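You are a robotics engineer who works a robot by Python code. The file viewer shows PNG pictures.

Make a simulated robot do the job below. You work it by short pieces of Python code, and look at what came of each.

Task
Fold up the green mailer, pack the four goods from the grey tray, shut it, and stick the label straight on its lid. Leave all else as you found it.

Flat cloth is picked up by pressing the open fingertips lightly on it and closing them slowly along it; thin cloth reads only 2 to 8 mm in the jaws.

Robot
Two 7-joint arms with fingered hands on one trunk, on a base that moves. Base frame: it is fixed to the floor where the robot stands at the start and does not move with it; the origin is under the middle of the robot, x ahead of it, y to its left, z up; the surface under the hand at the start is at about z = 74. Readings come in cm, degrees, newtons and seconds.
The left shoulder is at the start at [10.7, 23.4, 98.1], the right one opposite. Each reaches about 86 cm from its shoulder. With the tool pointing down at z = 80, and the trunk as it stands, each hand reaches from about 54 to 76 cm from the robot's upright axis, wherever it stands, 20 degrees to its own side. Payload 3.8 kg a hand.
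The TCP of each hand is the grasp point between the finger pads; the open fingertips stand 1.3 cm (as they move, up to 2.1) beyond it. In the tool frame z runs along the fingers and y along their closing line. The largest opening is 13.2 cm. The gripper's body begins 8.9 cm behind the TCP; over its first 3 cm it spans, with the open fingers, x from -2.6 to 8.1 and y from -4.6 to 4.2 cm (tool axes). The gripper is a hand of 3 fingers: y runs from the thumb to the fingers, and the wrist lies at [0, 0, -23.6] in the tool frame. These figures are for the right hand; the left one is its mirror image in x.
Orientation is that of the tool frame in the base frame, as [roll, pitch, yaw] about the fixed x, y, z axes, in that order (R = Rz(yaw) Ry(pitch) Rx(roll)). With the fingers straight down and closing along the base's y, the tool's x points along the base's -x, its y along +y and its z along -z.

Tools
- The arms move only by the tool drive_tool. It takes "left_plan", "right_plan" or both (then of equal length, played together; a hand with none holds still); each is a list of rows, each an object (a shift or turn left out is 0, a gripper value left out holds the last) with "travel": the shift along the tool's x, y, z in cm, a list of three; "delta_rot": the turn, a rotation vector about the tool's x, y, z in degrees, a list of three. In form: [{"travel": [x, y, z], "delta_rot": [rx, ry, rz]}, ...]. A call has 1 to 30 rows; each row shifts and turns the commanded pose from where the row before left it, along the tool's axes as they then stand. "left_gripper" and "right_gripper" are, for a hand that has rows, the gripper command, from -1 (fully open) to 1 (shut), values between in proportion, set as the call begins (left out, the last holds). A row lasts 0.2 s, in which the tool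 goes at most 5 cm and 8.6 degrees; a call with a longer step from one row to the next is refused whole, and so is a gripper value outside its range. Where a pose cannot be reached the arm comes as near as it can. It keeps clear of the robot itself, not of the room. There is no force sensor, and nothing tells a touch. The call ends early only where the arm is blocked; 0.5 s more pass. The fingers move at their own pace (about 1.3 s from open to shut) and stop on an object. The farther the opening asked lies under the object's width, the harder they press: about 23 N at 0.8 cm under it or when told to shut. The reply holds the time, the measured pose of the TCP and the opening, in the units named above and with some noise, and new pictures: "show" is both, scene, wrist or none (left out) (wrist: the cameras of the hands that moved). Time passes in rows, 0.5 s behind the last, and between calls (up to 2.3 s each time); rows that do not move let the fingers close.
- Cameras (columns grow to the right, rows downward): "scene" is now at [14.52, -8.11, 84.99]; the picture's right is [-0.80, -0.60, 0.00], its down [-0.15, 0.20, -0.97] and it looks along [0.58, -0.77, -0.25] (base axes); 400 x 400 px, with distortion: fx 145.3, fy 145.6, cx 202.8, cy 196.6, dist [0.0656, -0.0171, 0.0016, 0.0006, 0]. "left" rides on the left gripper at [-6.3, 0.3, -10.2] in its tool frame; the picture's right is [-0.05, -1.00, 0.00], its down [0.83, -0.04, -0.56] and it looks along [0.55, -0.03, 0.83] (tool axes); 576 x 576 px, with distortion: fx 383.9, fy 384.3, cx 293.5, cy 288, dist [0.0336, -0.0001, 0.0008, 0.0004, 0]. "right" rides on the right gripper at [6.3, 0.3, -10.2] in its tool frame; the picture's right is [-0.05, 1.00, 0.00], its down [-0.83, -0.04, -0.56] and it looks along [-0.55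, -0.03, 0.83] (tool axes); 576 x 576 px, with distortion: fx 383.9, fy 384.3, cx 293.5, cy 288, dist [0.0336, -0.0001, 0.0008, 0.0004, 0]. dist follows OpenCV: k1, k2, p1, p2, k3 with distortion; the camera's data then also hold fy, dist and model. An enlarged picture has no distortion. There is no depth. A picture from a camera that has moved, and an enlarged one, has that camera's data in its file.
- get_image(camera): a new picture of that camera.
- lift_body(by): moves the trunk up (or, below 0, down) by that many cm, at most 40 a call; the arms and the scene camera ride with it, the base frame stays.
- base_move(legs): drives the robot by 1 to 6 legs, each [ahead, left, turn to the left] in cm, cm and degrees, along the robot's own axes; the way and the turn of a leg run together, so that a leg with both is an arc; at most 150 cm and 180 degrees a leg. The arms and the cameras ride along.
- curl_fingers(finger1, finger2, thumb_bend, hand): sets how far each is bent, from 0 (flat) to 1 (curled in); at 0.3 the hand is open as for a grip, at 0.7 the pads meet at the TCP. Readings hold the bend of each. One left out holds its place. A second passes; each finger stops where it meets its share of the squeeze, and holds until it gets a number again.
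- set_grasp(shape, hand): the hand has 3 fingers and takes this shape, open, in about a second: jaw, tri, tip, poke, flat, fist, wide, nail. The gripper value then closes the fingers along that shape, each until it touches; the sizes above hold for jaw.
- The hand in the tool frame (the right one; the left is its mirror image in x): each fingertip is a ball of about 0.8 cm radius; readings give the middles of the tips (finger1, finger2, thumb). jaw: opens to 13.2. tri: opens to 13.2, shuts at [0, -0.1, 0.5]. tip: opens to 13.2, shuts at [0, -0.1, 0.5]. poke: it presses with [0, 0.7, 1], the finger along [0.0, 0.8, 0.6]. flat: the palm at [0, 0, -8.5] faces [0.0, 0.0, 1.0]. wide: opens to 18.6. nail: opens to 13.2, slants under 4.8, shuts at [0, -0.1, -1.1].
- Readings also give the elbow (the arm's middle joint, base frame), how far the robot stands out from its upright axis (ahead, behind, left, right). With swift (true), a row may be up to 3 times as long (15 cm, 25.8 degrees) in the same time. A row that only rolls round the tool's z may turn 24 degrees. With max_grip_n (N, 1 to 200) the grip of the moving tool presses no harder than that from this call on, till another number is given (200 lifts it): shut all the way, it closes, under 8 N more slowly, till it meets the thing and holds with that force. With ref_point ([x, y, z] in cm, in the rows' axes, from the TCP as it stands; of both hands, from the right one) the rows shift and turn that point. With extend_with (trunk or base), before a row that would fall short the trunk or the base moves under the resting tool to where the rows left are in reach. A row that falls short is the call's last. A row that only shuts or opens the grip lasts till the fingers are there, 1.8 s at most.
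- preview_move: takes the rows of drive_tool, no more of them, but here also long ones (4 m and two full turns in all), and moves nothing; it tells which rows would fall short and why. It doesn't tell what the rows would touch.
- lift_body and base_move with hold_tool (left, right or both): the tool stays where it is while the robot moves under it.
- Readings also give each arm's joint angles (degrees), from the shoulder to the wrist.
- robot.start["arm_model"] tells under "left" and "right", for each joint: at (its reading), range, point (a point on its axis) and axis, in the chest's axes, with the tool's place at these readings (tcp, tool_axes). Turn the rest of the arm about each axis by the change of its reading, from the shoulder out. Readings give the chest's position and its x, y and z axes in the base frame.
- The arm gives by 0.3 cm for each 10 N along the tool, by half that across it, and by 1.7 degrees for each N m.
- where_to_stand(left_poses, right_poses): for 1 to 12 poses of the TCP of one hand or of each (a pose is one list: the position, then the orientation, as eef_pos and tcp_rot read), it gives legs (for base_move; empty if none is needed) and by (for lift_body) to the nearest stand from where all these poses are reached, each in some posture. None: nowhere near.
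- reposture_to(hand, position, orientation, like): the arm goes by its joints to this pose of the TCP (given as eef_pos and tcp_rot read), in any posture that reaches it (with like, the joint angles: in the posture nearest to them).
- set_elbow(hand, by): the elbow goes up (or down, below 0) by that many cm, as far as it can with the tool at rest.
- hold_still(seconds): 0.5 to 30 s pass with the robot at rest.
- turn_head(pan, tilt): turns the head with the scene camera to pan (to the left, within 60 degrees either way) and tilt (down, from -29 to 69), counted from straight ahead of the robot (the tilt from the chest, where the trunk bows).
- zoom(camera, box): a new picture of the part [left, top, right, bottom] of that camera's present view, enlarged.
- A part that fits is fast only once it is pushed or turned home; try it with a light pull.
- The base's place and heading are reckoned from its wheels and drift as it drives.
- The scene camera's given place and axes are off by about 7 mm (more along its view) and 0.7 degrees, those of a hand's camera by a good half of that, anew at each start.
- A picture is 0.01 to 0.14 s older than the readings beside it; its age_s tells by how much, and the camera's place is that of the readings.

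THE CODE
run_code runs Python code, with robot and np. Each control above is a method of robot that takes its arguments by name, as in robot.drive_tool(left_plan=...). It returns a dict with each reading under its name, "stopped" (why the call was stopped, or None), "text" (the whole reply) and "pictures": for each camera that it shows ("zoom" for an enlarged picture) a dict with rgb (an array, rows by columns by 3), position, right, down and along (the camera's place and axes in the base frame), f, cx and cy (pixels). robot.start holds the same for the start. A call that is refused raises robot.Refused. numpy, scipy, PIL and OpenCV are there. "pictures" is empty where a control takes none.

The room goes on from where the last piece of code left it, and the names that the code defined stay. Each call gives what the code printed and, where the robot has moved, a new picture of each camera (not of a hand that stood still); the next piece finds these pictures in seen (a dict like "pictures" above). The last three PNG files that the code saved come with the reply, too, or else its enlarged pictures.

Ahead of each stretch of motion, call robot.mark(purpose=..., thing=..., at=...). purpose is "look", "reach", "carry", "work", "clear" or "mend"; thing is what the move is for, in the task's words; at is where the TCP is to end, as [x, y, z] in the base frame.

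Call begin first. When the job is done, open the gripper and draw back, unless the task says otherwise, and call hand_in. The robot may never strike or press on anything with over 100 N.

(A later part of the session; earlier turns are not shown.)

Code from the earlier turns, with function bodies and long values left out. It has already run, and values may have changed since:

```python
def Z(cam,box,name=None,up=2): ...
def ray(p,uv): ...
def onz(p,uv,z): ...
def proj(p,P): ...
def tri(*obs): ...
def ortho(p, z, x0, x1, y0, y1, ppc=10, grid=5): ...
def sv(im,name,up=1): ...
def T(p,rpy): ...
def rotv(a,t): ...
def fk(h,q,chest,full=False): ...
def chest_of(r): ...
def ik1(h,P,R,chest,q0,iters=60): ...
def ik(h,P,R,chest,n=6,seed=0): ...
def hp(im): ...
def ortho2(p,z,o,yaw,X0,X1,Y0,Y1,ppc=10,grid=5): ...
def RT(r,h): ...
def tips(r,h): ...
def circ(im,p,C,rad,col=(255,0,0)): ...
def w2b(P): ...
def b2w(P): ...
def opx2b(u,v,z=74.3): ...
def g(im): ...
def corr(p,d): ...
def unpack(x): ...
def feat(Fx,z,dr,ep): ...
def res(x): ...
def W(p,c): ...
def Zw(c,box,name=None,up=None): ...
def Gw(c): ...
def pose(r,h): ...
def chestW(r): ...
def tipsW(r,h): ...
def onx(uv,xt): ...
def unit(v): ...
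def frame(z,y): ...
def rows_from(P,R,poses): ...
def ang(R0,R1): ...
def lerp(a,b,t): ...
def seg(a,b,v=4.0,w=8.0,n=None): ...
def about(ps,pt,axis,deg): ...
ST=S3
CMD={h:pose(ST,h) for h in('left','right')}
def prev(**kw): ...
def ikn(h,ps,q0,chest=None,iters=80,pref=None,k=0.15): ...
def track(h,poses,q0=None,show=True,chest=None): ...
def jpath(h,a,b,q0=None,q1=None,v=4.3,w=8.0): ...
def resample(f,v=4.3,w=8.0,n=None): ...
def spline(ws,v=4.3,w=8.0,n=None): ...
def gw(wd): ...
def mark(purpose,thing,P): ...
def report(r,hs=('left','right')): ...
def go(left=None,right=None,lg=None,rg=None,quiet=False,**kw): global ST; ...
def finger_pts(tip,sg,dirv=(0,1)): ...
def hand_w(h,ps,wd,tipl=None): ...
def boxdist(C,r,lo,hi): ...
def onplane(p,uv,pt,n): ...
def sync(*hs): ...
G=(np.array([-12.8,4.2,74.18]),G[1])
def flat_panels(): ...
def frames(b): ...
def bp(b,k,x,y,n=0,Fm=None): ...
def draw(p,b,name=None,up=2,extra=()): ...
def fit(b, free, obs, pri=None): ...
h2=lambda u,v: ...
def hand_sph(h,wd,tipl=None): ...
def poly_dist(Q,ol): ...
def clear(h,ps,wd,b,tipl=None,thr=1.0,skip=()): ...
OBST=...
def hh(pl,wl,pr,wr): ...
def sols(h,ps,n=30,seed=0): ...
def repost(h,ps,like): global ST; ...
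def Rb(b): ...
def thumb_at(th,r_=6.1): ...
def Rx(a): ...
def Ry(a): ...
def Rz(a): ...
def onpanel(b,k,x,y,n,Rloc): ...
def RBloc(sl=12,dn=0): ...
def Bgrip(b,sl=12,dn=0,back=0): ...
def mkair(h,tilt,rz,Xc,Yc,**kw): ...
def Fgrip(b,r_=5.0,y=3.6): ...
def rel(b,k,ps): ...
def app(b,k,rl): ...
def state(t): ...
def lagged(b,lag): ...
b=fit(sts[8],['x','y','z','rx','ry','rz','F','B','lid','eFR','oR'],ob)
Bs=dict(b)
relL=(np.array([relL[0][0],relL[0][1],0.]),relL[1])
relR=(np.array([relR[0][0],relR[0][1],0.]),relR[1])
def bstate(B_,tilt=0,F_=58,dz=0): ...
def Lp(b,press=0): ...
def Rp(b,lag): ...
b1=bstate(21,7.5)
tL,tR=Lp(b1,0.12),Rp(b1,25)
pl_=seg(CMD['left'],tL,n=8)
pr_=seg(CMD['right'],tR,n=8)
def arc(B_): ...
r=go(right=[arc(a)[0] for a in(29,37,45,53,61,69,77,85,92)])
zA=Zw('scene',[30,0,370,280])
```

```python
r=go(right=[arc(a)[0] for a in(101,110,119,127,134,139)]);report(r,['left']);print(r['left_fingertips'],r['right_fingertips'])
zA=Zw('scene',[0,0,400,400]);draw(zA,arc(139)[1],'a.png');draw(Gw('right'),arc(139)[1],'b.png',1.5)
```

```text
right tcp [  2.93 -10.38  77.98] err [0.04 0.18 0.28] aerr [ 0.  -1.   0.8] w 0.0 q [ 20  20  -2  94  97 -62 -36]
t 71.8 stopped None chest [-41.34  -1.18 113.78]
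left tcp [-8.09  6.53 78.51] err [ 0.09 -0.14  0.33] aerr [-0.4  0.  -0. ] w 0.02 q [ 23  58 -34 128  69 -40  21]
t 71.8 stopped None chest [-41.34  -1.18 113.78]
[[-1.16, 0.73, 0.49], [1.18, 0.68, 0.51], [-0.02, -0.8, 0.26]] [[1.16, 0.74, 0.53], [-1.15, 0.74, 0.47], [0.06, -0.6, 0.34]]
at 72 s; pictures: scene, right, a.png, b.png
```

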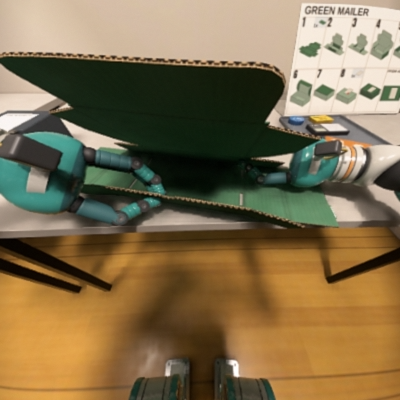

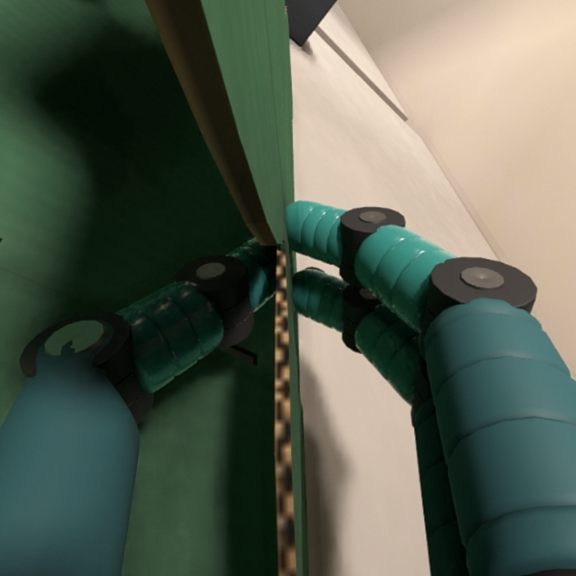

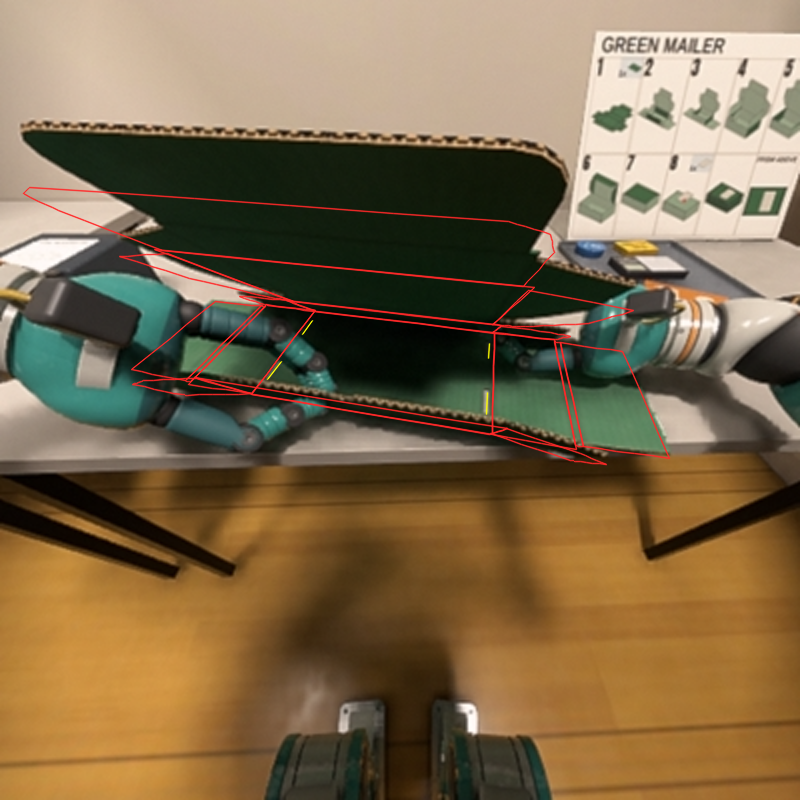

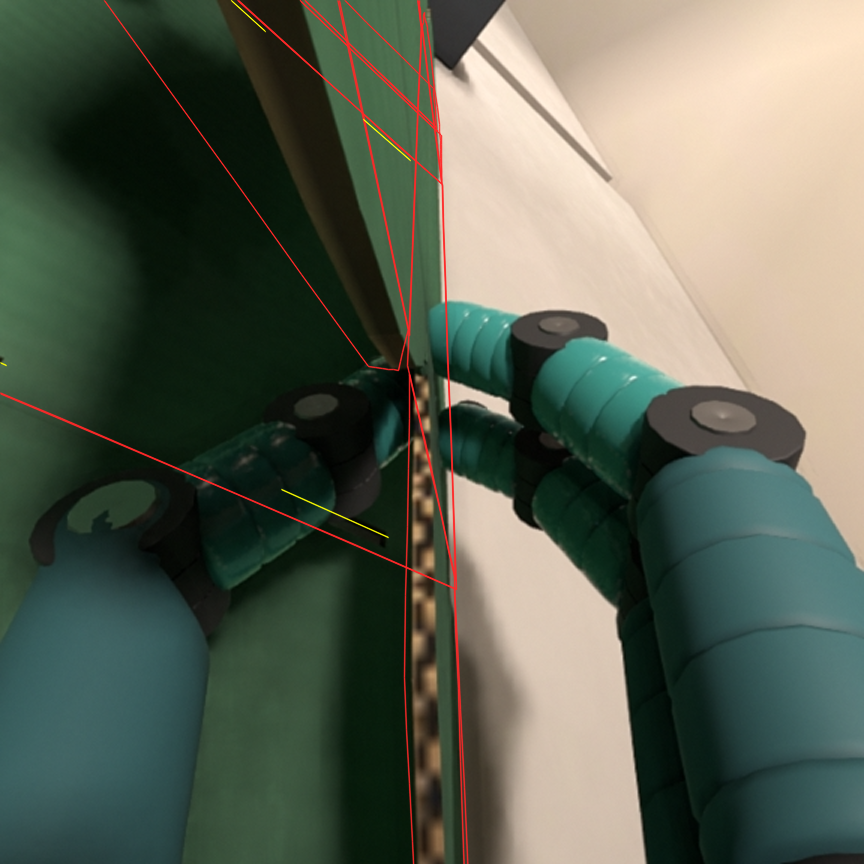

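```python
bb=bstate(144);pz_=Rp(bb,-9)
r=go(right=[pz_]*12);report(r,['left'])
zA=Zw('scene',[0,0,400,400]);draw(zA,bstate(138),'c.png')
def two(B_,F_,dz,t,lag=0,press=0):
    b=mkair(dz,0,-12*(1-t),-6.3*(1-t)-13.6*t,3*(1-t)+1.0*t,B=B_,F=F_);return b,Lp(b,press),Rp(b,lag)
seq=[two(130,58,0,0,0,.12),two(120,60,0,0,2,.1),two(110,64,0,0,3),two(101,69,0,0,3),two(93,74,0.2,0,3),two(86,79,0.5,0.08,3),two(82,82,0.7,0.25,2),two(80,84,0.8,0.5,2),two(80,85,0.7,0.75,2),two(80,86,0.5,0.92,2),two(80,86,0.2,1,2),two(80,86,0,1,2,0.0)]
pl_=[q[1] for q in seq];pr_=[q[2] for q in seq]
print(max(ang(a[1],c[1]) for a,c in zip([CMD['right']]+pr_,pr_)))
pr_=[lerp(CMD['right'],pr_[0],0.5)]+pr_;pl_=[CMD['left']]+pl_
rr=prev(left=pl_,right=pr_)
bad=[(clear('right',q[2],0.1,q[0],thr=1,skip=('B','lid','fR','eBR')),clear('left',q[1],0.1,q[0],thr=1,skip=('F',))) for q in seq];print(bad)
```

```text
right tcp [  2.67 -10.21  77.79] err [0.07 0.29 0.46] aerr [ 0.  -1.2  0.3] w 0.0 q [ 19  19  -2  95  96 -62 -38]
t 74.3 stopped None chest [-41.34  -1.18 113.78]
left tcp [-8.09  6.53 78.51] err [ 0.09 -0.14  0.33] aerr [-0.4  0.  -0. ] w 0.02 q [ 23  58 -34 128  69 -40  21]
t 74.3 stopped None chest [-41.34  -1.18 113.78]
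8.999999999999995
every row is in reach
left fingertips at the last pose, as now bent (base frame): [[29.1, -37.8, 79.7], [29.5, -36.2, 78.0], [27.9, -36.5, 78.9]]
right fingertips at the last pose, as now bent (base frame): [[42.7, -54.1, 80.4], [42.3, -54.6, 78.1], [41.1, -54.2, 79.5]]
[({}, {}), ({}, {}), ({}, {}), ({}, {}), ({}, {}), ({}, {}), ({}, {}), ({}, {}), ({}, {}), ({}, {}), ({}, {}), ({}, {})]
at 74 s; pictures: scene, c.png
```

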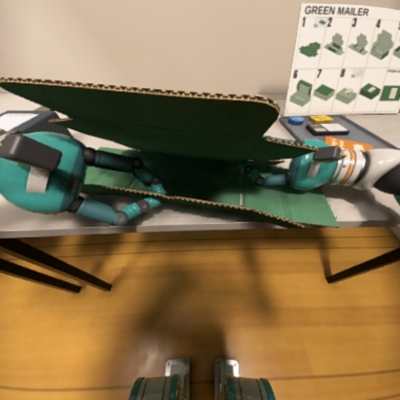

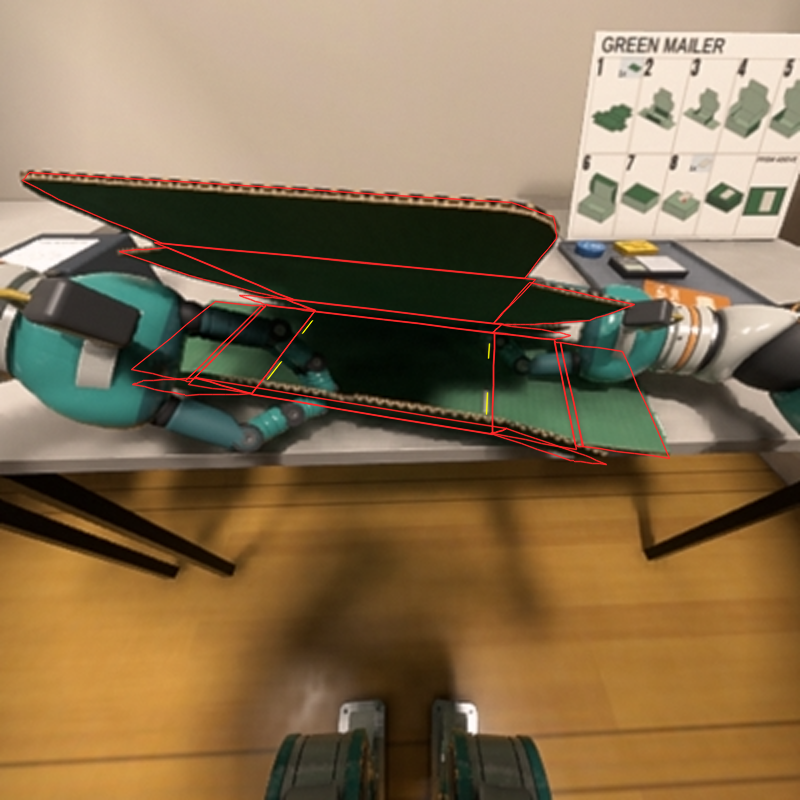

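```python
def two(B_,F_,dz,t,lag=0):
    b=mkair(dz,0,-12-2*t,-6.3-2.0*t,3+0.5*t,B=B_,F=F_);return b,Lp(b),Rp(b,lag)
seq=[two(137,58,-.12,0,-7),two(128,59,-.1,0,-5),two(118,62,-.1,0,-3),two(108,67,0,0,-1),two(99,73,0.2,0.1,0),two(91,79,0.4,0.35,0),two(84,84,0.4,0.7,0),two(78,87,0.3,1,0),two(74,88,-0.1,1,0)]
pl_=[q[1] for q in seq];pr_=[q[2] for q in seq]
print(max(ang(a[1],c[1]) for a,c in zip([CMD['right']]+pr_,pr_)))
mark('work','green mailer back wall',pr_[-1][0])
r=go(left=pl_,right=pr_)
r=go(right=[CMD['right']],rg=gw(4.5))
BX=seq[-1][0]
zA=Zw('scene',[30,0,370,280],'b.png');draw(zA,BX,'a.png')
```

```text
8.015584427282484
left tcp [-7.68  6.51 79.17] err [ 0.01 -0.15  0.22] aerr [-0.5 -0.1  0.1] w 0.02 q [ 40  56 -38 116  91 -63  33]
right tcp [  6.04 -11.58  79.48] err [0.21 0.14 0.22] aerr [ 0.  -0.2  0.7] w 0.0 q [ 32  27  -5  83 103 -71  24]
t 76.6 stopped None chest [-41.33  -1.19 113.79]
right tcp [  5.84 -11.42  79.1 ] err [ 0.01  0.31 -0.16] aerr [-0.  -0.2  0.7] w 4.33 q [ 32  27  -6  83 103 -71  24]
t 78.0 stopped None chest [-41.3   -1.19 113.78]
at 78 s; pictures: scene, right, left, b.png, a.png
```

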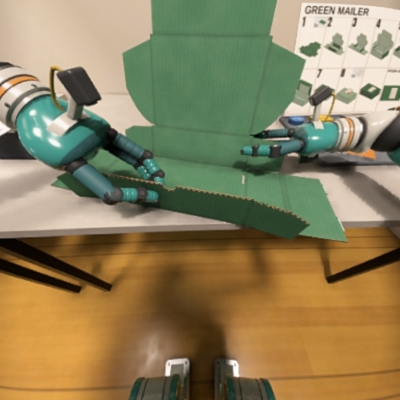

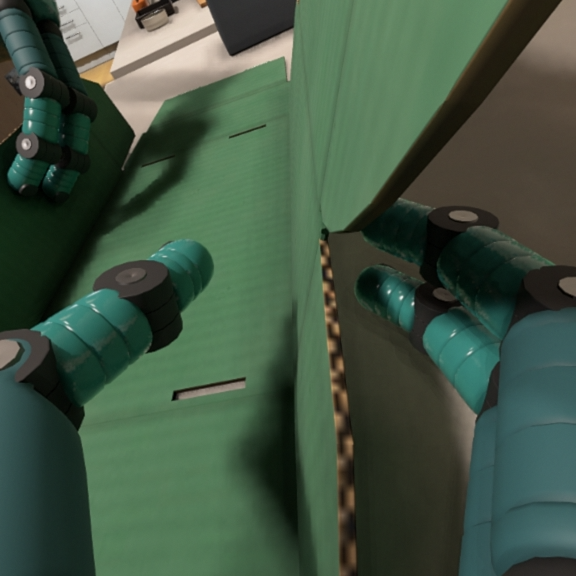

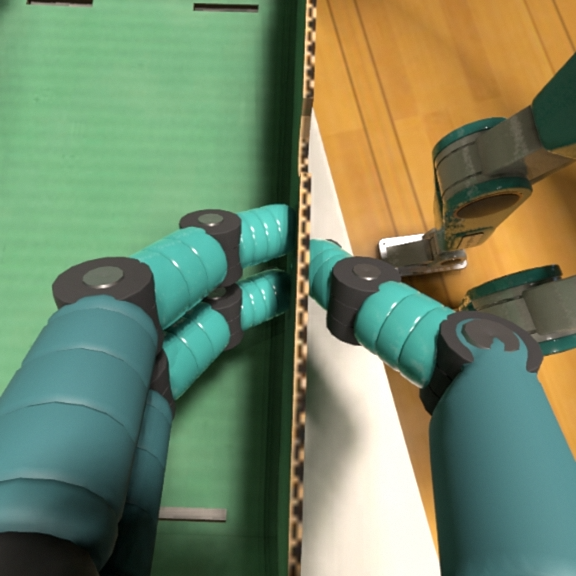

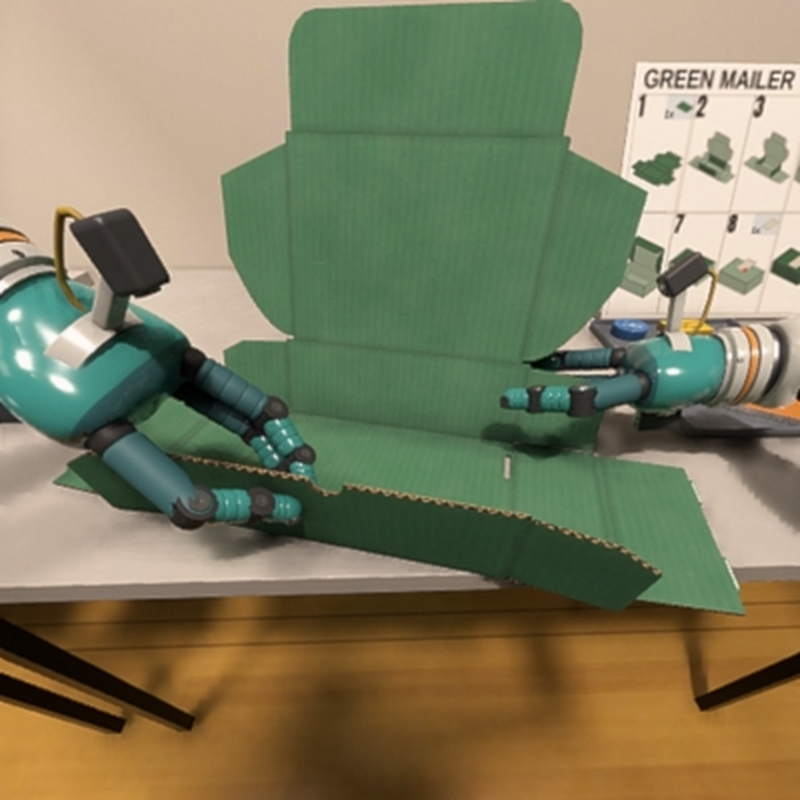

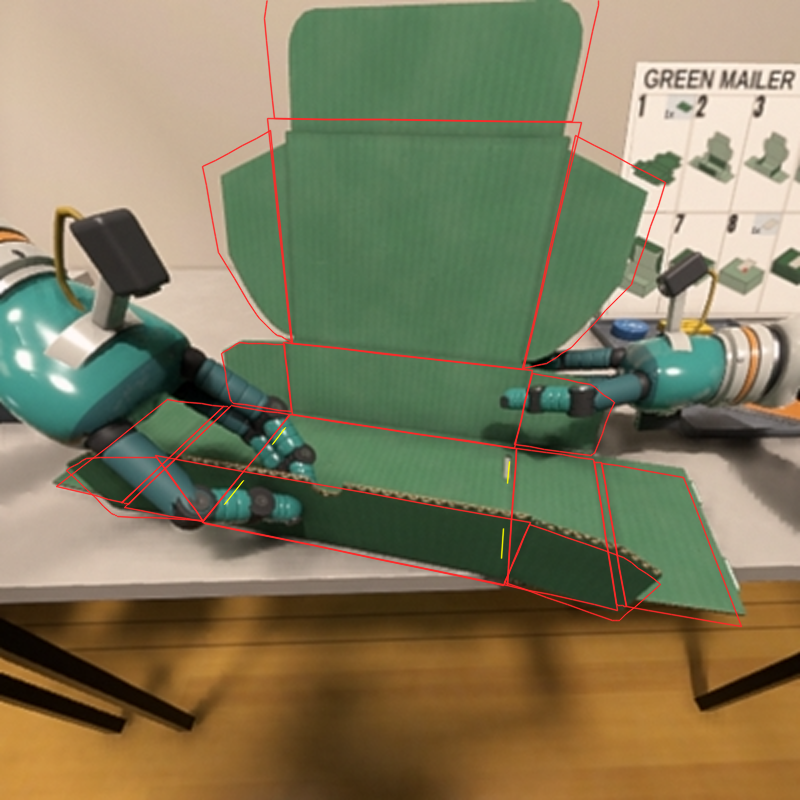

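```python
pl=W(seen['left'],'left');pr=W(seen['right'],'right')
ob=[(zA,h2(745,614),'iR',-7.35,-27.45),(zA,h2(683,468),'iR',7.35,-27.45,.14),(zA,h2(53,483),'iL',-7.35,27.45),(zA,h2(661,574),'eFR',-13.5,-19.5),(zA,h2(619,611),'eFR',-8.45,-19.4),(zA,h2(531,516),'F',-15.25,-12.05),
(pl,[226,515],'base',-5.7,11.7,.14),(pl,[258,8],'base',-5.7,-11.7,.14),(pr,[245,383],'base',5.7,-11.7,.14),(pr,[173,395],'base',2.7,-11.7,.14),(pr,[266,125],'base',5.7,11.7,.14),(pr,[324,233],'B',15.3,-11.3,.14),(zA,h2(221,178),'fL',27.95,17.6),(zA,h2(286,131),'lid',30.75,11.3),(zA,h2(570,137),'lid',30.75,-11.3),(zA,h2(648,192),'fR',27.95,-17.6),(zA,h2(224,353),'eBL',13.5,19.5)]
b=fit(BX,['x','y','rz','F','B','lid','eFR','eBL'],ob);BX=dict(b,eBR=b['eBL'])
draw(zA,BX,'a.png');draw(pr,BX,'b.png',1.5)
print(rel(BX,'base',pose(ST,'right')),rel(BX,'F',pose(ST,'left'))[0])
```

```text
{'x': -0.5, 'y': 1.5, 'rz': -13.3, 'F': 89.3, 'B': 67.2, 'lid': -0.5, 'eFR': -7.0, 'eBL': -1.1} res [0.51 0.42 0.43 0.07 0.09 0.06 0.25 0.29 0.23 0.44 0.2  0.34 0.1  0.29 0.16 0.05 0.02]
(array([  9.14, -11.16,   5.05]), array([[ 0.26,  0.96, -0.06],
       [ 0.22,  0.  ,  0.97],
       [ 0.94, -0.27, -0.22]])) [-13.1    3.18  -0.1 ]
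at 78 s; pictures: a.png, b.png
```

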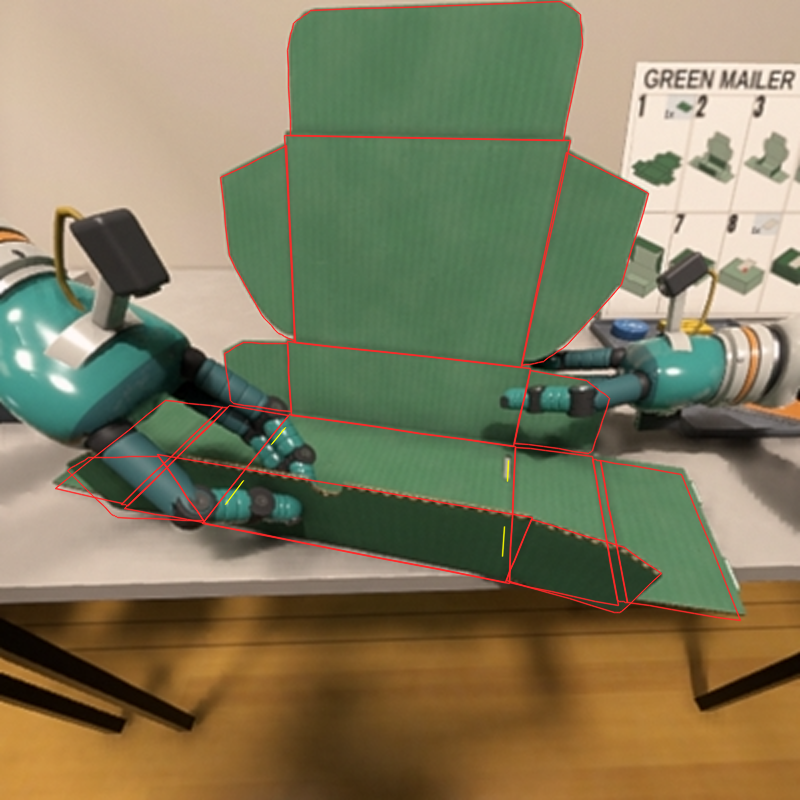

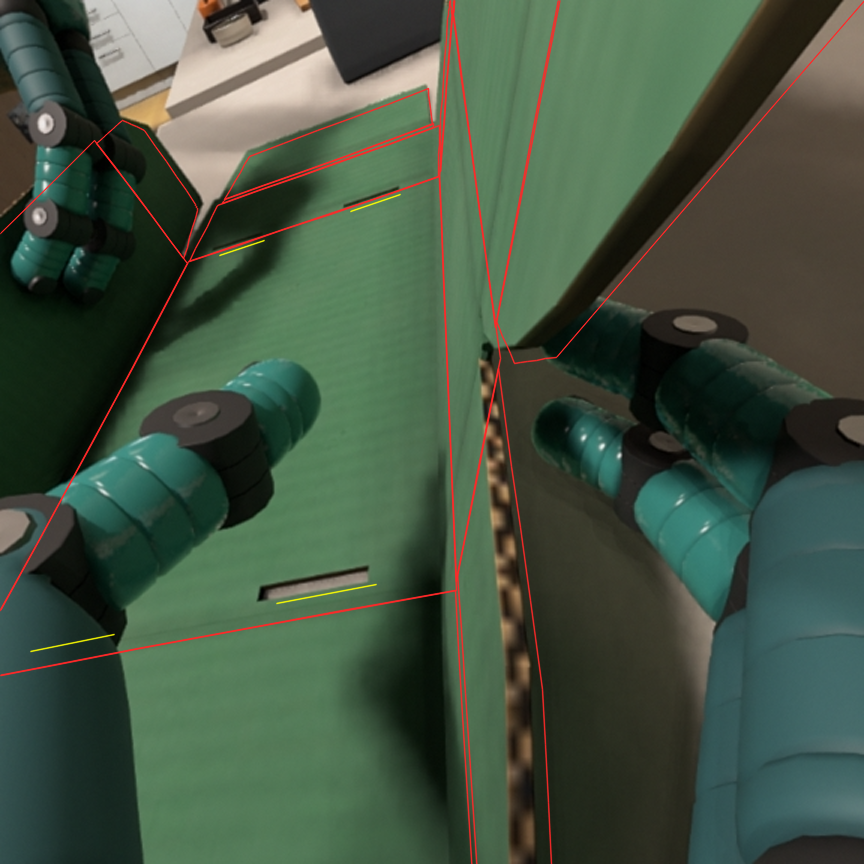

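```python
sync('right')
def backear(b,e,sd='R',s_=5.7,wd=4.3):
    sg=-1 if sd=='R' else 1
    B_=b['B']+np.interp(e,[0,45,90,140],[0,7,0,-8])*b.get('soft',1);bb=dict(b,B=B_);bb['eB'+sd]=e
    T=bp(bb,'eB'+sd,7.95+4.1,sg*(12.05+s_),-0.95)
    yaw=np.interp(e,[0,70,140],[0,0,20])
    Rl=frame([-np.sin(np.radians(18)),-sg*np.cos(np.radians(18)),0],[0,0,-1])
    R=frames(b)['B'][0]@Rx(sg*yaw)@Rl
    return (T-R@np.array([0,wd/2+0.8,0.5]),R),bb
es=[-8,10,28,46,64,82,100,116,130,140]
for e in es:
    ps,bb=backear(BX,e);print(e,rel(BX,'base',ps)[0],clear('right',ps,4.3,bb,thr=1.2))
def frontear(b,e,sd='R',s_=5.7):
    sg=-1 if sd=='R' else 1
    bb=dict(b);bb['eF'+sd]=e
    T=bp(bb,'eF'+sd,-7.95-4.3,sg*(12.05+s_),-0.95)
    yaw=np.interp(e,[0,60,140],[10,0,-12])
    R=Rb(b)@Rz(sg*yaw)@frame([0,-sg*np.cos(np.radians(25)),-np.sin(np.radians(25))],[0,0,1])
    xs=np.interp(e,[60,120],[1.2,-1.2])
    return (T-xs*Rb(b)[:,0]-R@np.array([0,0.8,0.5]),R),bb
B2=dict(BX,eBR=74)
for e in [-22]+es:
    ps,bb=frontear(B2,e);print(e,rel(BX,'base',ps)[0],clear('right',ps,0.1,bb,thr=1.2),hh(CMD['left'],0,ps,0.1))
```

```text
-8 [  8.48 -18.04   4.39] {'eBR': (-0.0, 'f2dist-')}
10 [  6.72 -18.3    5.13] {'eBR': (-0.0, 'f1dist-')}
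28 [  4.84 -18.     5.76] {'eBR': (-0.1, 'f1dist-')}
46 [  3.11 -17.17   6.17] {'eBR': (-0.2, 'f1dist-')}
64 [  2.15 -15.88   6.68] {'eBR': (-0.3, 'f1dist-')}
82 [  1.65 -14.08   7.13] {'eBR': (-0.4, 'f1dist-')}
100 [  1.69 -12.03   7.42] {'eBR': (-0.4, 'f1dist-')}
116 [  2.18 -10.2    7.46] {'eBR': (-0.3, 'f1dist-')}
130 [ 2.94 -8.7   7.3 ] {'eBR': (-0.2, 'f1dist-')}
140 [ 3.63 -7.73  7.05] {'eBR': (-0.2, 'f1dist-')}
-22 [-12.36 -17.76   3.75] {'eFR': (-0.3, 'f2dist-')} (18.0, 'f2dist', 'f2dist')
-8 [-11.07 -18.34   3.76] {'eFR': (-0.0, 'f2dist-')} (18.4, 'f2dist', 'f2dist')
10 [ -9.26 -18.61   3.79] {'eFR': (0.0, 'f2dist-')} (18.4, 'f2dist', 'f1dist')
28 [ -7.44 -18.32   3.81] {'eFR': (0.1, 'f2dist-'), 'iR': (0.8, 'thprox+')} (18.0, 'f2dist', 'f1dist')
46 [ -5.79 -17.48   3.83] {'eFR': (0.0, 'f2dist-'), 'sR': (1.2, 'thmid+'), 'iR': (0.8, 'thprox+')} (17.2, 'f2dist', 'f1dist')
64 [ -4.33 -16.19   3.84] {'eFR': (-0.1, 'f2dist-'), 'oR': (1.1, 'thmid+'), 'sR': (1.0, 'thmid+'), 'iR': (0.8, 'thprox+'), 'table': (1.0, 'thprox')} (16.0, 'f2dist', 'f1dist')
82 [ -2.77 -14.57   3.85] {'eFR': (-0.2, 'f2dist-'), 'oR': (0.8, 'thprox+'), 'sR': (0.8, 'thprox+'), 'iR': (0.8, 'thprox+'), 'table': (1.0, 'thprox')} (14.7, 'f2dist', 'f1dist')
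100 [ -1.74 -12.78   3.86] {'eFR': (-0.0, 'f1dist-'), 'oR': (0.8, 'thprox+'), 'table': (1.0, 'thprox')} (13.3, 'f2dist', 'f1dist')
116 [ -1.31 -11.19   3.85] {'eFR': (0.1, 'f1dist-'), 'oR': (0.8, 'thprox+'), 'table': (1.0, 'thprox')} (12.0, 'f2dist', 'f1dist')
130 [-1.68 -9.89  3.85] {'eFR': (0.2, 'f1dist-'), 'oR': (0.8, 'thprox+'), 'table': (1.0, 'thprox')} (10.7, 'f2dist', 'f1dist')
140 [-2.25 -9.07  3.84] {'base': (1.1, 'thmid+'), 'eFR': (0.2, 'f1dist-'), 'oR': (0.8, 'thprox+'), 'table': (1.0, 'thprox')} (9.7, 'f2dist', 'f1dist')
at 78 s; pictures: none, as the robot has not moved
```

```python
p0=backear(BX,-14)[0]
pr_=seg(CMD['right'],p0,v=3.5)+[backear(BX,e)[0] for e in(10,30,50,70,88,104,118,131,141,141,141)]
print(len(pr_),max(ang(a[1],c[1]) for a,c in zip([CMD['right']]+pr_,pr_)))
rr=prev(right=pr_)
if not any('short' in k for k in rr):
    mark('work','green mailer back right ear',pr_[-1][0])
    r=go(right=pr_,left=[(CMD['left'][0]+[0,0,-0.22],CMD['left'][1])])
    zA=Zw('scene',[130,70,330,270],'b.png');draw(zA,backear(BX,141)[1],'a.png')
```

```text
13 5.142857142857145
every row is in reach
right fingertips at the last pose, as now bent (base frame): [[43.6, -52.6, 80.8], [42.1, -52.7, 78.9], [39.1, -48.4, 82.2]]
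left tcp [-7.74  6.51 79.  ] err [-0.05 -0.14  0.27] aerr [-0.5  0.   0.1] w 0.02 q [ 40  56 -38 116  91 -63  32]
right tcp [ 1.31 -6.8  81.19] err [-0.02 -0.05  0.12] aerr [ 0.1 -0.2 -0.2] w 4.4 q [ 21  29 -14 115  70 -54  71]
t 80.9 stopped None chest [-41.32  -1.18 113.76]
at 81 s; pictures: scene, right, b.png, a.png
```

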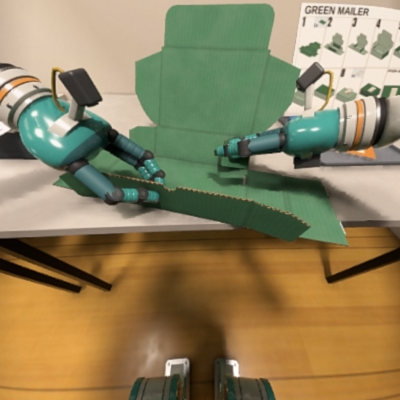

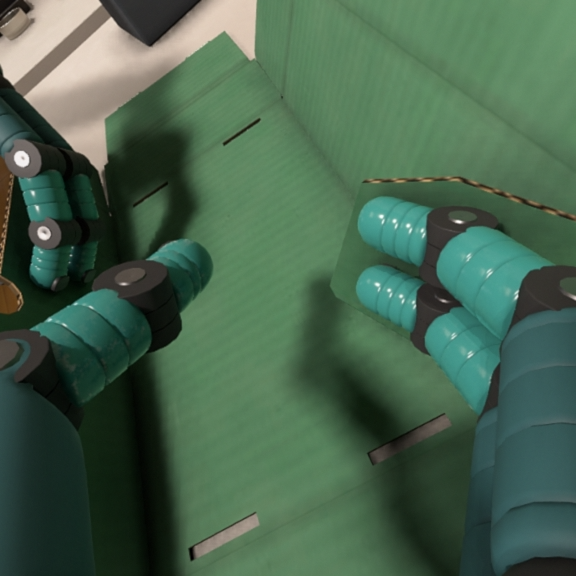

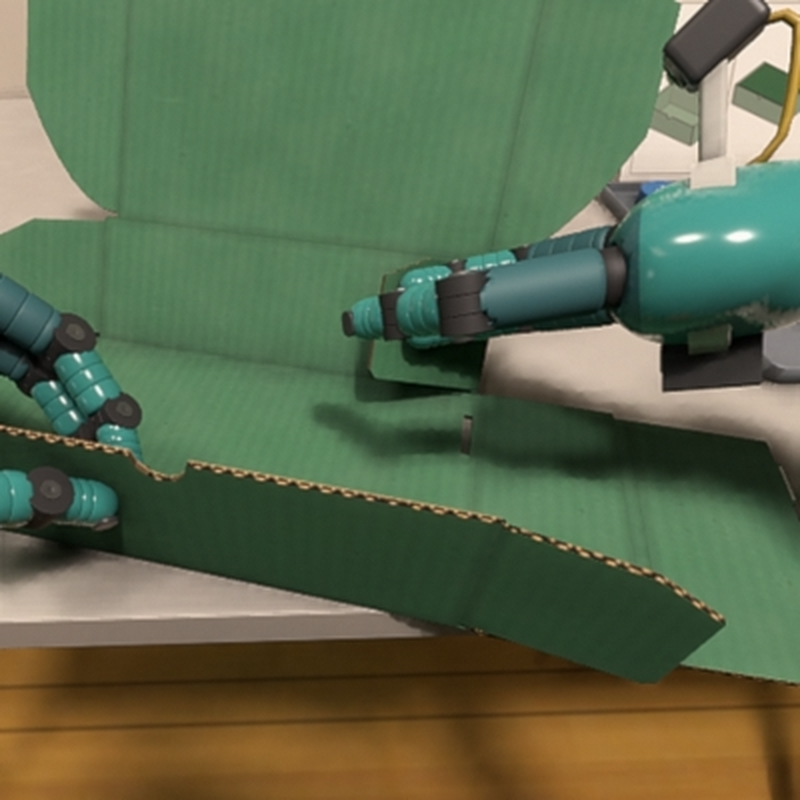

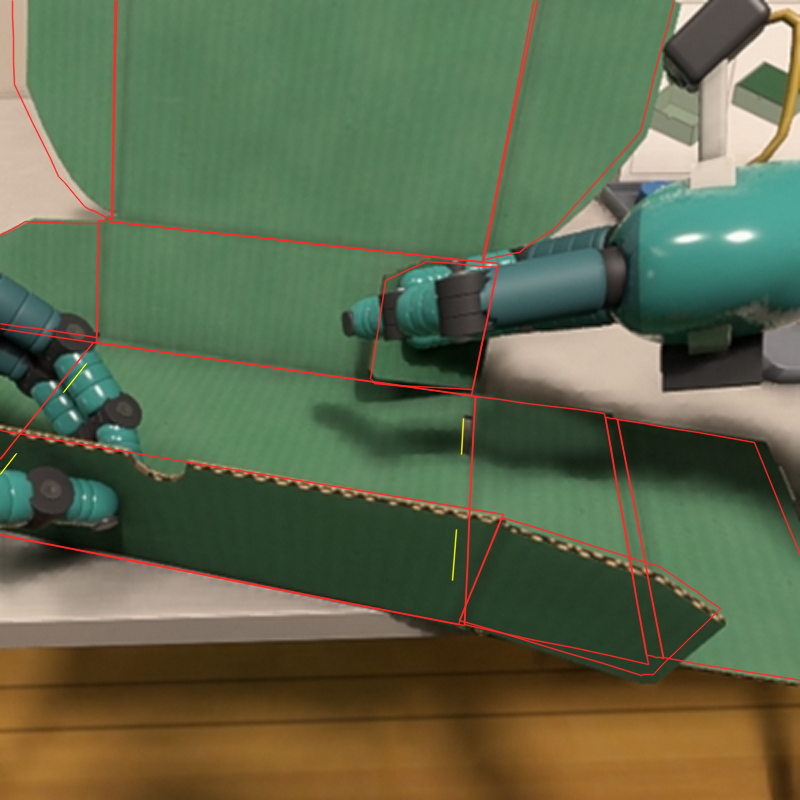

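```python
sync('right')
def bw(b,P): R,t=frames(b)['base'];return R@np.array(P,float)+t
B2=dict(BX,eBR=74,B=66,rz=-13.8,y=1.3)
a=CMD['right'];st=frontear(B2,-24)[0]
ws=[a,(bw(B2,[2.5,-15,7.2]),lerp(a,st,0.12)[1]),(bw(B2,[-2,-22,6.5]),lerp(a,st,0.45)[1]),(bw(B2,[-9,-23,5]),lerp(a,st,0.8)[1]),(bw(B2,[-12.8,-21,4.2]),lerp(a,st,0.95)[1]),st]
pr_=spline(ws,v=3.5)
cl=[clear('right',p_,max(0.1,4.3-0.4*i),B2,thr=0.6) for i,p_ in enumerate(pr_)]
for p_,c in zip(pr_,cl): print(rel(B2,'base',p_)[0],c)
qs=track('right',pr_[::3]+[frontear(B2,e)[0] for e in(-24,60,140)])
rr=prev(right=pr_+[frontear(B2,e)[0] for e in(60,140)])
```

```text
[  3.34 -10.71   7.19] {'eBR': (-0.8, 'f2dist-')}
[  2.82 -13.95   7.2 ] {'eBR': (-0.6, 'f1dist-')}
[  2.   -16.28   7.18] {}
[  1.22 -18.15   7.09] {}
[  0.41 -19.78   6.94] {}
[ -0.51 -21.05   6.76] {}
[ -1.57 -21.85   6.57] {}
[ -2.79 -22.18   6.37] {}
[ -4.06 -22.44   6.13] {}
[ -5.36 -22.65   5.84] {}
[ -6.7  -22.82   5.54] {}
[ -8.06 -22.94   5.22] {}
[ -9.53 -22.98   4.9 ] {}
[-11.54 -22.36   4.56] {}
[-12.83 -20.87   4.17] {}
[-12.53 -17.65   3.75] {}
[ 0.2 -9.9 81.2] [ 18  33 -11 117  76 -53  62] e0.0 elb [-35. -42.  85.] wr [ -9. -29.  91.]
[ -3.6 -16.6  81.1] [  8  42  -4 119  90 -52  31] e0.0 elb [-41. -47.  88.] wr [-13. -36.  91.]
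[ -7.2 -19.5  80.6] [  0  43   1 121  95 -54   2] e0.0 elb [-45. -47.  90.] wr [-16. -39.  90.]
[-11.1 -19.4  79.9] [ -8  41   2 125  95 -54 -23] e0.0 elb [-49. -47.  90.] wr [-20. -39.  90.]
[-15.2 -18.7  78.9] [-15  39   2 129  94 -53 -50] e0.0 elb [-53. -45.  91.] wr [-24. -38.  89.]
[-16.9 -12.9  77.8] [-15  34  -8 133  80 -50 -64] e0.0 elb [-53. -43.  90.] wr [-26. -32.  88.]
[-16.9 -12.9  77.8] [-15  34  -8 133  80 -50 -64] e0.0 elb [-53. -43.  90.] wr [-26. -32.  88.]
[ -9.  -13.6  77.9] [  6  38  -8 119  91 -59 -66] e0.0 elb [-42. -45.  87.] wr [-14. -34.  88.]
[-4.8 -7.  77.9] [ 24  34 -18 107  91 -66 -67] e0.0 elb [-32. -42.  86.] wr [ -6. -28.  88.]
every row is in reach
right fingertips at the last pose, as now bent (base frame): [[34.0, -47.5, 80.5], [36.4, -48.1, 80.6], [34.4, -50.4, 74.9]]
at 81 s; pictures: scene
```

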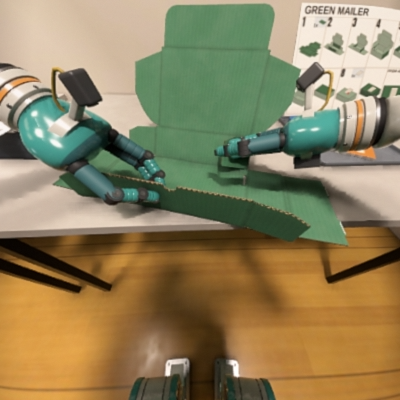

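```python
mark('reach','green mailer front right ear',st[0])
r=go(right=pr_,rg=1.0,left=[(CMD['left'][0]+[0,0,-0.25],CMD['left'][1])])
zB=Zw('scene',[130,100,370,300]);draw(zB,B2,'c.png')
if r['right_width']<1:
    pr_=[frontear(B2,e)[0] for e in(-5,15,36,57,77,96,113,128,140,143,143)]
    mark('work','green mailer front right ear',pr_[-1][0])
    r=go(right=pr_)
    zA=Zw('scene',[130,70,330,270]);draw(zA,frontear(B2,141)[1],'a.png')
```

```text
left tcp [-7.69  6.44 79.03] err [ 0.   -0.21  0.55] aerr [-0.8  0.  -0.1] w 0.02 q [ 40  56 -38 116  92 -63  32]
right tcp [-16.63 -12.74  77.79] err [ 0.23  0.11 -0.01] aerr [-0.1 -0.2  0.1] w 0.01 q [-14  32  -7 133  79 -51 -64]
t 84.6 stopped None chest [-41.33  -1.19 113.76]
right tcp [-4.92 -6.8  77.94] err [ 0.06 -0.09  0.05] aerr [-0.  -0.1  0.1] w 0.01 q [ 24  33 -17 107  90 -66 -67]
t 86.8 stopped None chest [-41.34  -1.19 113.76]
at 87 s; pictures: scene, right, c.png, a.png
```

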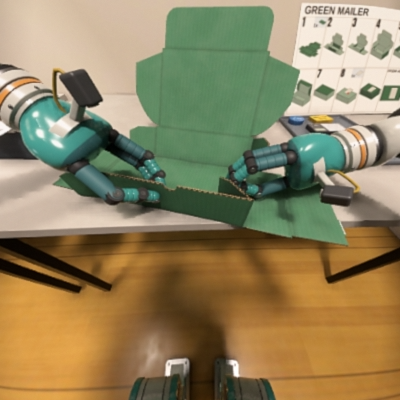

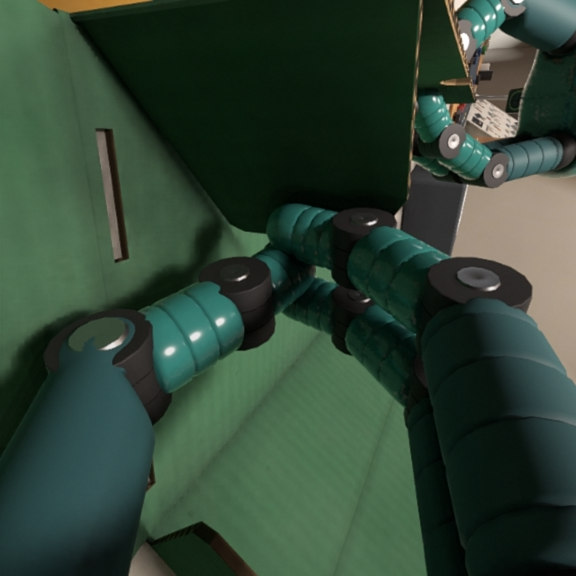

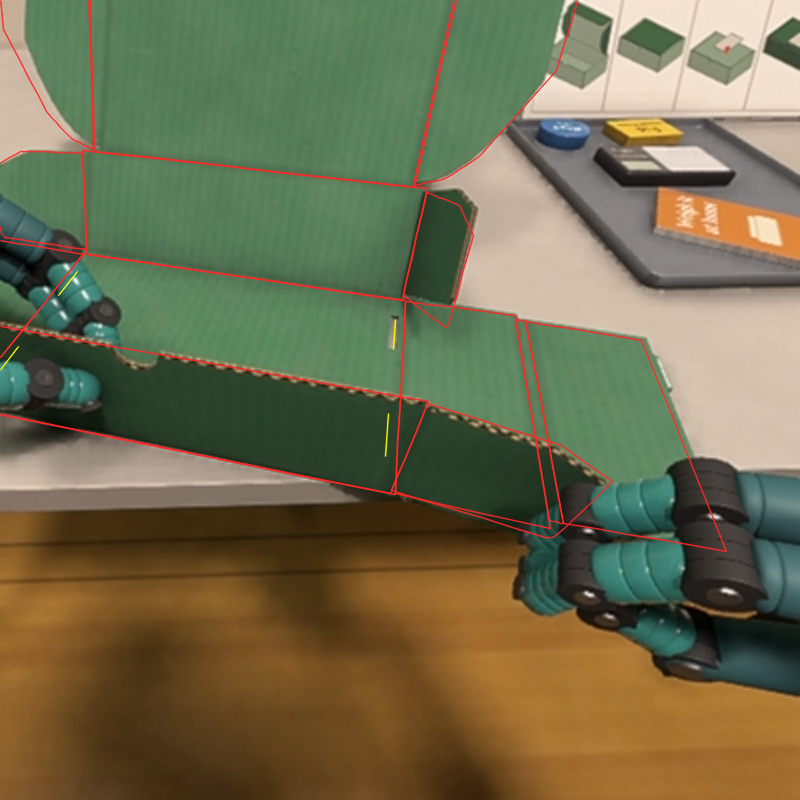

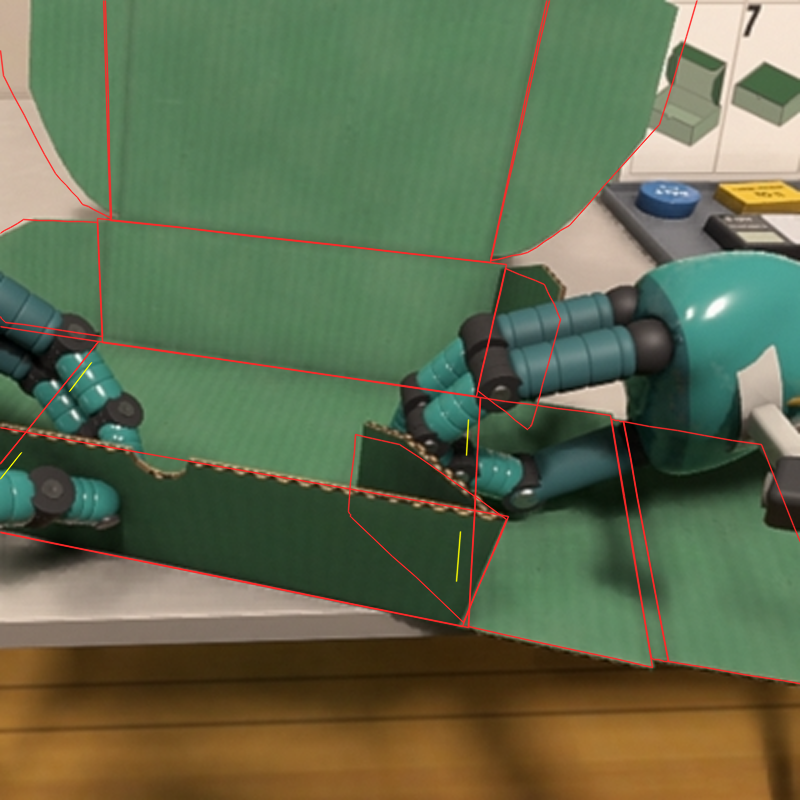

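```python
def lidobs(z,pts): return [(z,h2(*uv),k,x,y) for uv,(k,x,y) in zip(pts,[('fL',27.95,17.6),('lid',30.75,11.3),('lid',30.75,-11.3),('fR',27.95,-17.6)])]
zC=Zw('scene',[110,0,330,220],'a.png')
zD=Zw('scene',[215,120,285,190],'b.png')
```

```text
at 87 s; pictures: a.png, b.png
```

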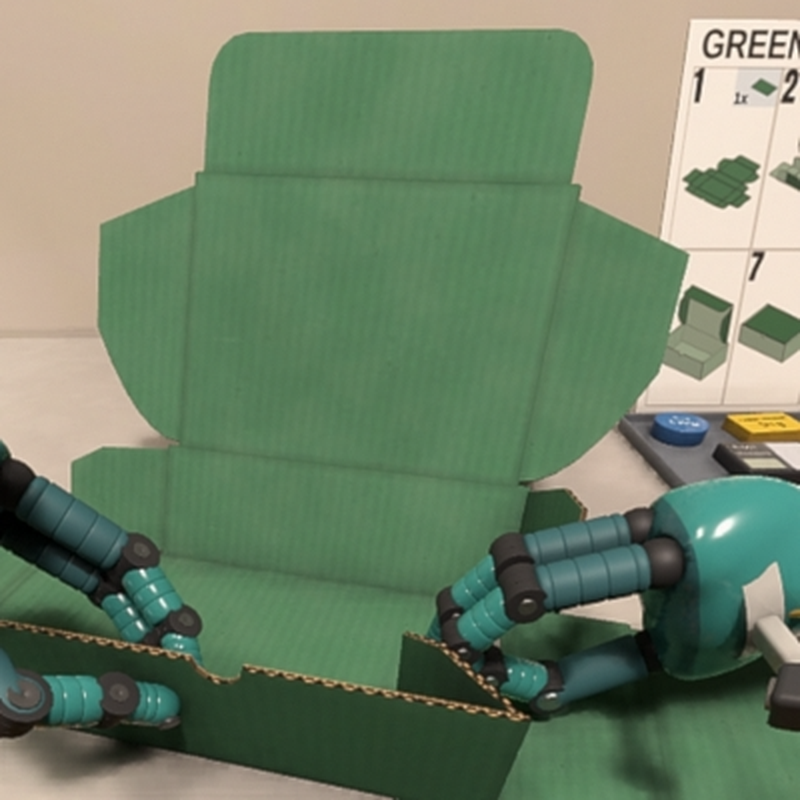

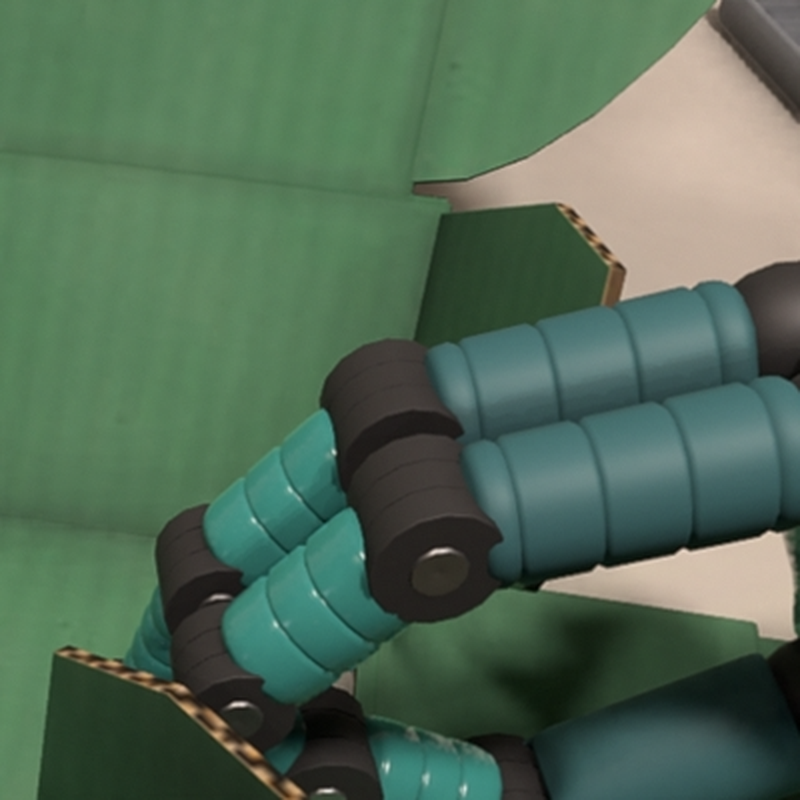

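```python
pr=Gw('right')
ob=lidobs(zC,[(101,225),(196,172),(581,185),(689,256)])+[(zD,h2(620,268),'eBR',13.5,-19.5),(zD,h2(562,205),'eBR',14.75,-17.1),(zD,h2(450,199),'B',15.3,-12.05),(zD,h2(60,650),'eFR',-13.5,-19.5),(zD,h2(170,688),'eFR',-14.75,-17.1),(zC,h2(532,719),'F',-15.25,-12.05),(pr,[104,129],'base',-5.7,-11.7,.14),(pr,[121,260],'base',-2.7,-11.7,.14),(zC,h2(71,462),'eBL',13.5,19.5),(zC,h2(243,666),'F',-15.25,-1.05)]
b=fit(dict(B2,eFR=135),['x','y','rz','F','B','lid','eFR','eBR'],ob);BX=b
draw(zC,b,'a.png')
```

```text
{'x': -0.5, 'y': 1.4, 'rz': -14.3, 'F': 89.8, 'B': 55.5, 'lid': 1.1, 'eFR': 134.8, 'eBR': 73.7} res [0.04 0.15 0.08 0.1  0.12 0.07 0.18 0.21 0.12 0.07 0.36 0.21 0.25 0.08]
at 87 s; pictures: a.png
```

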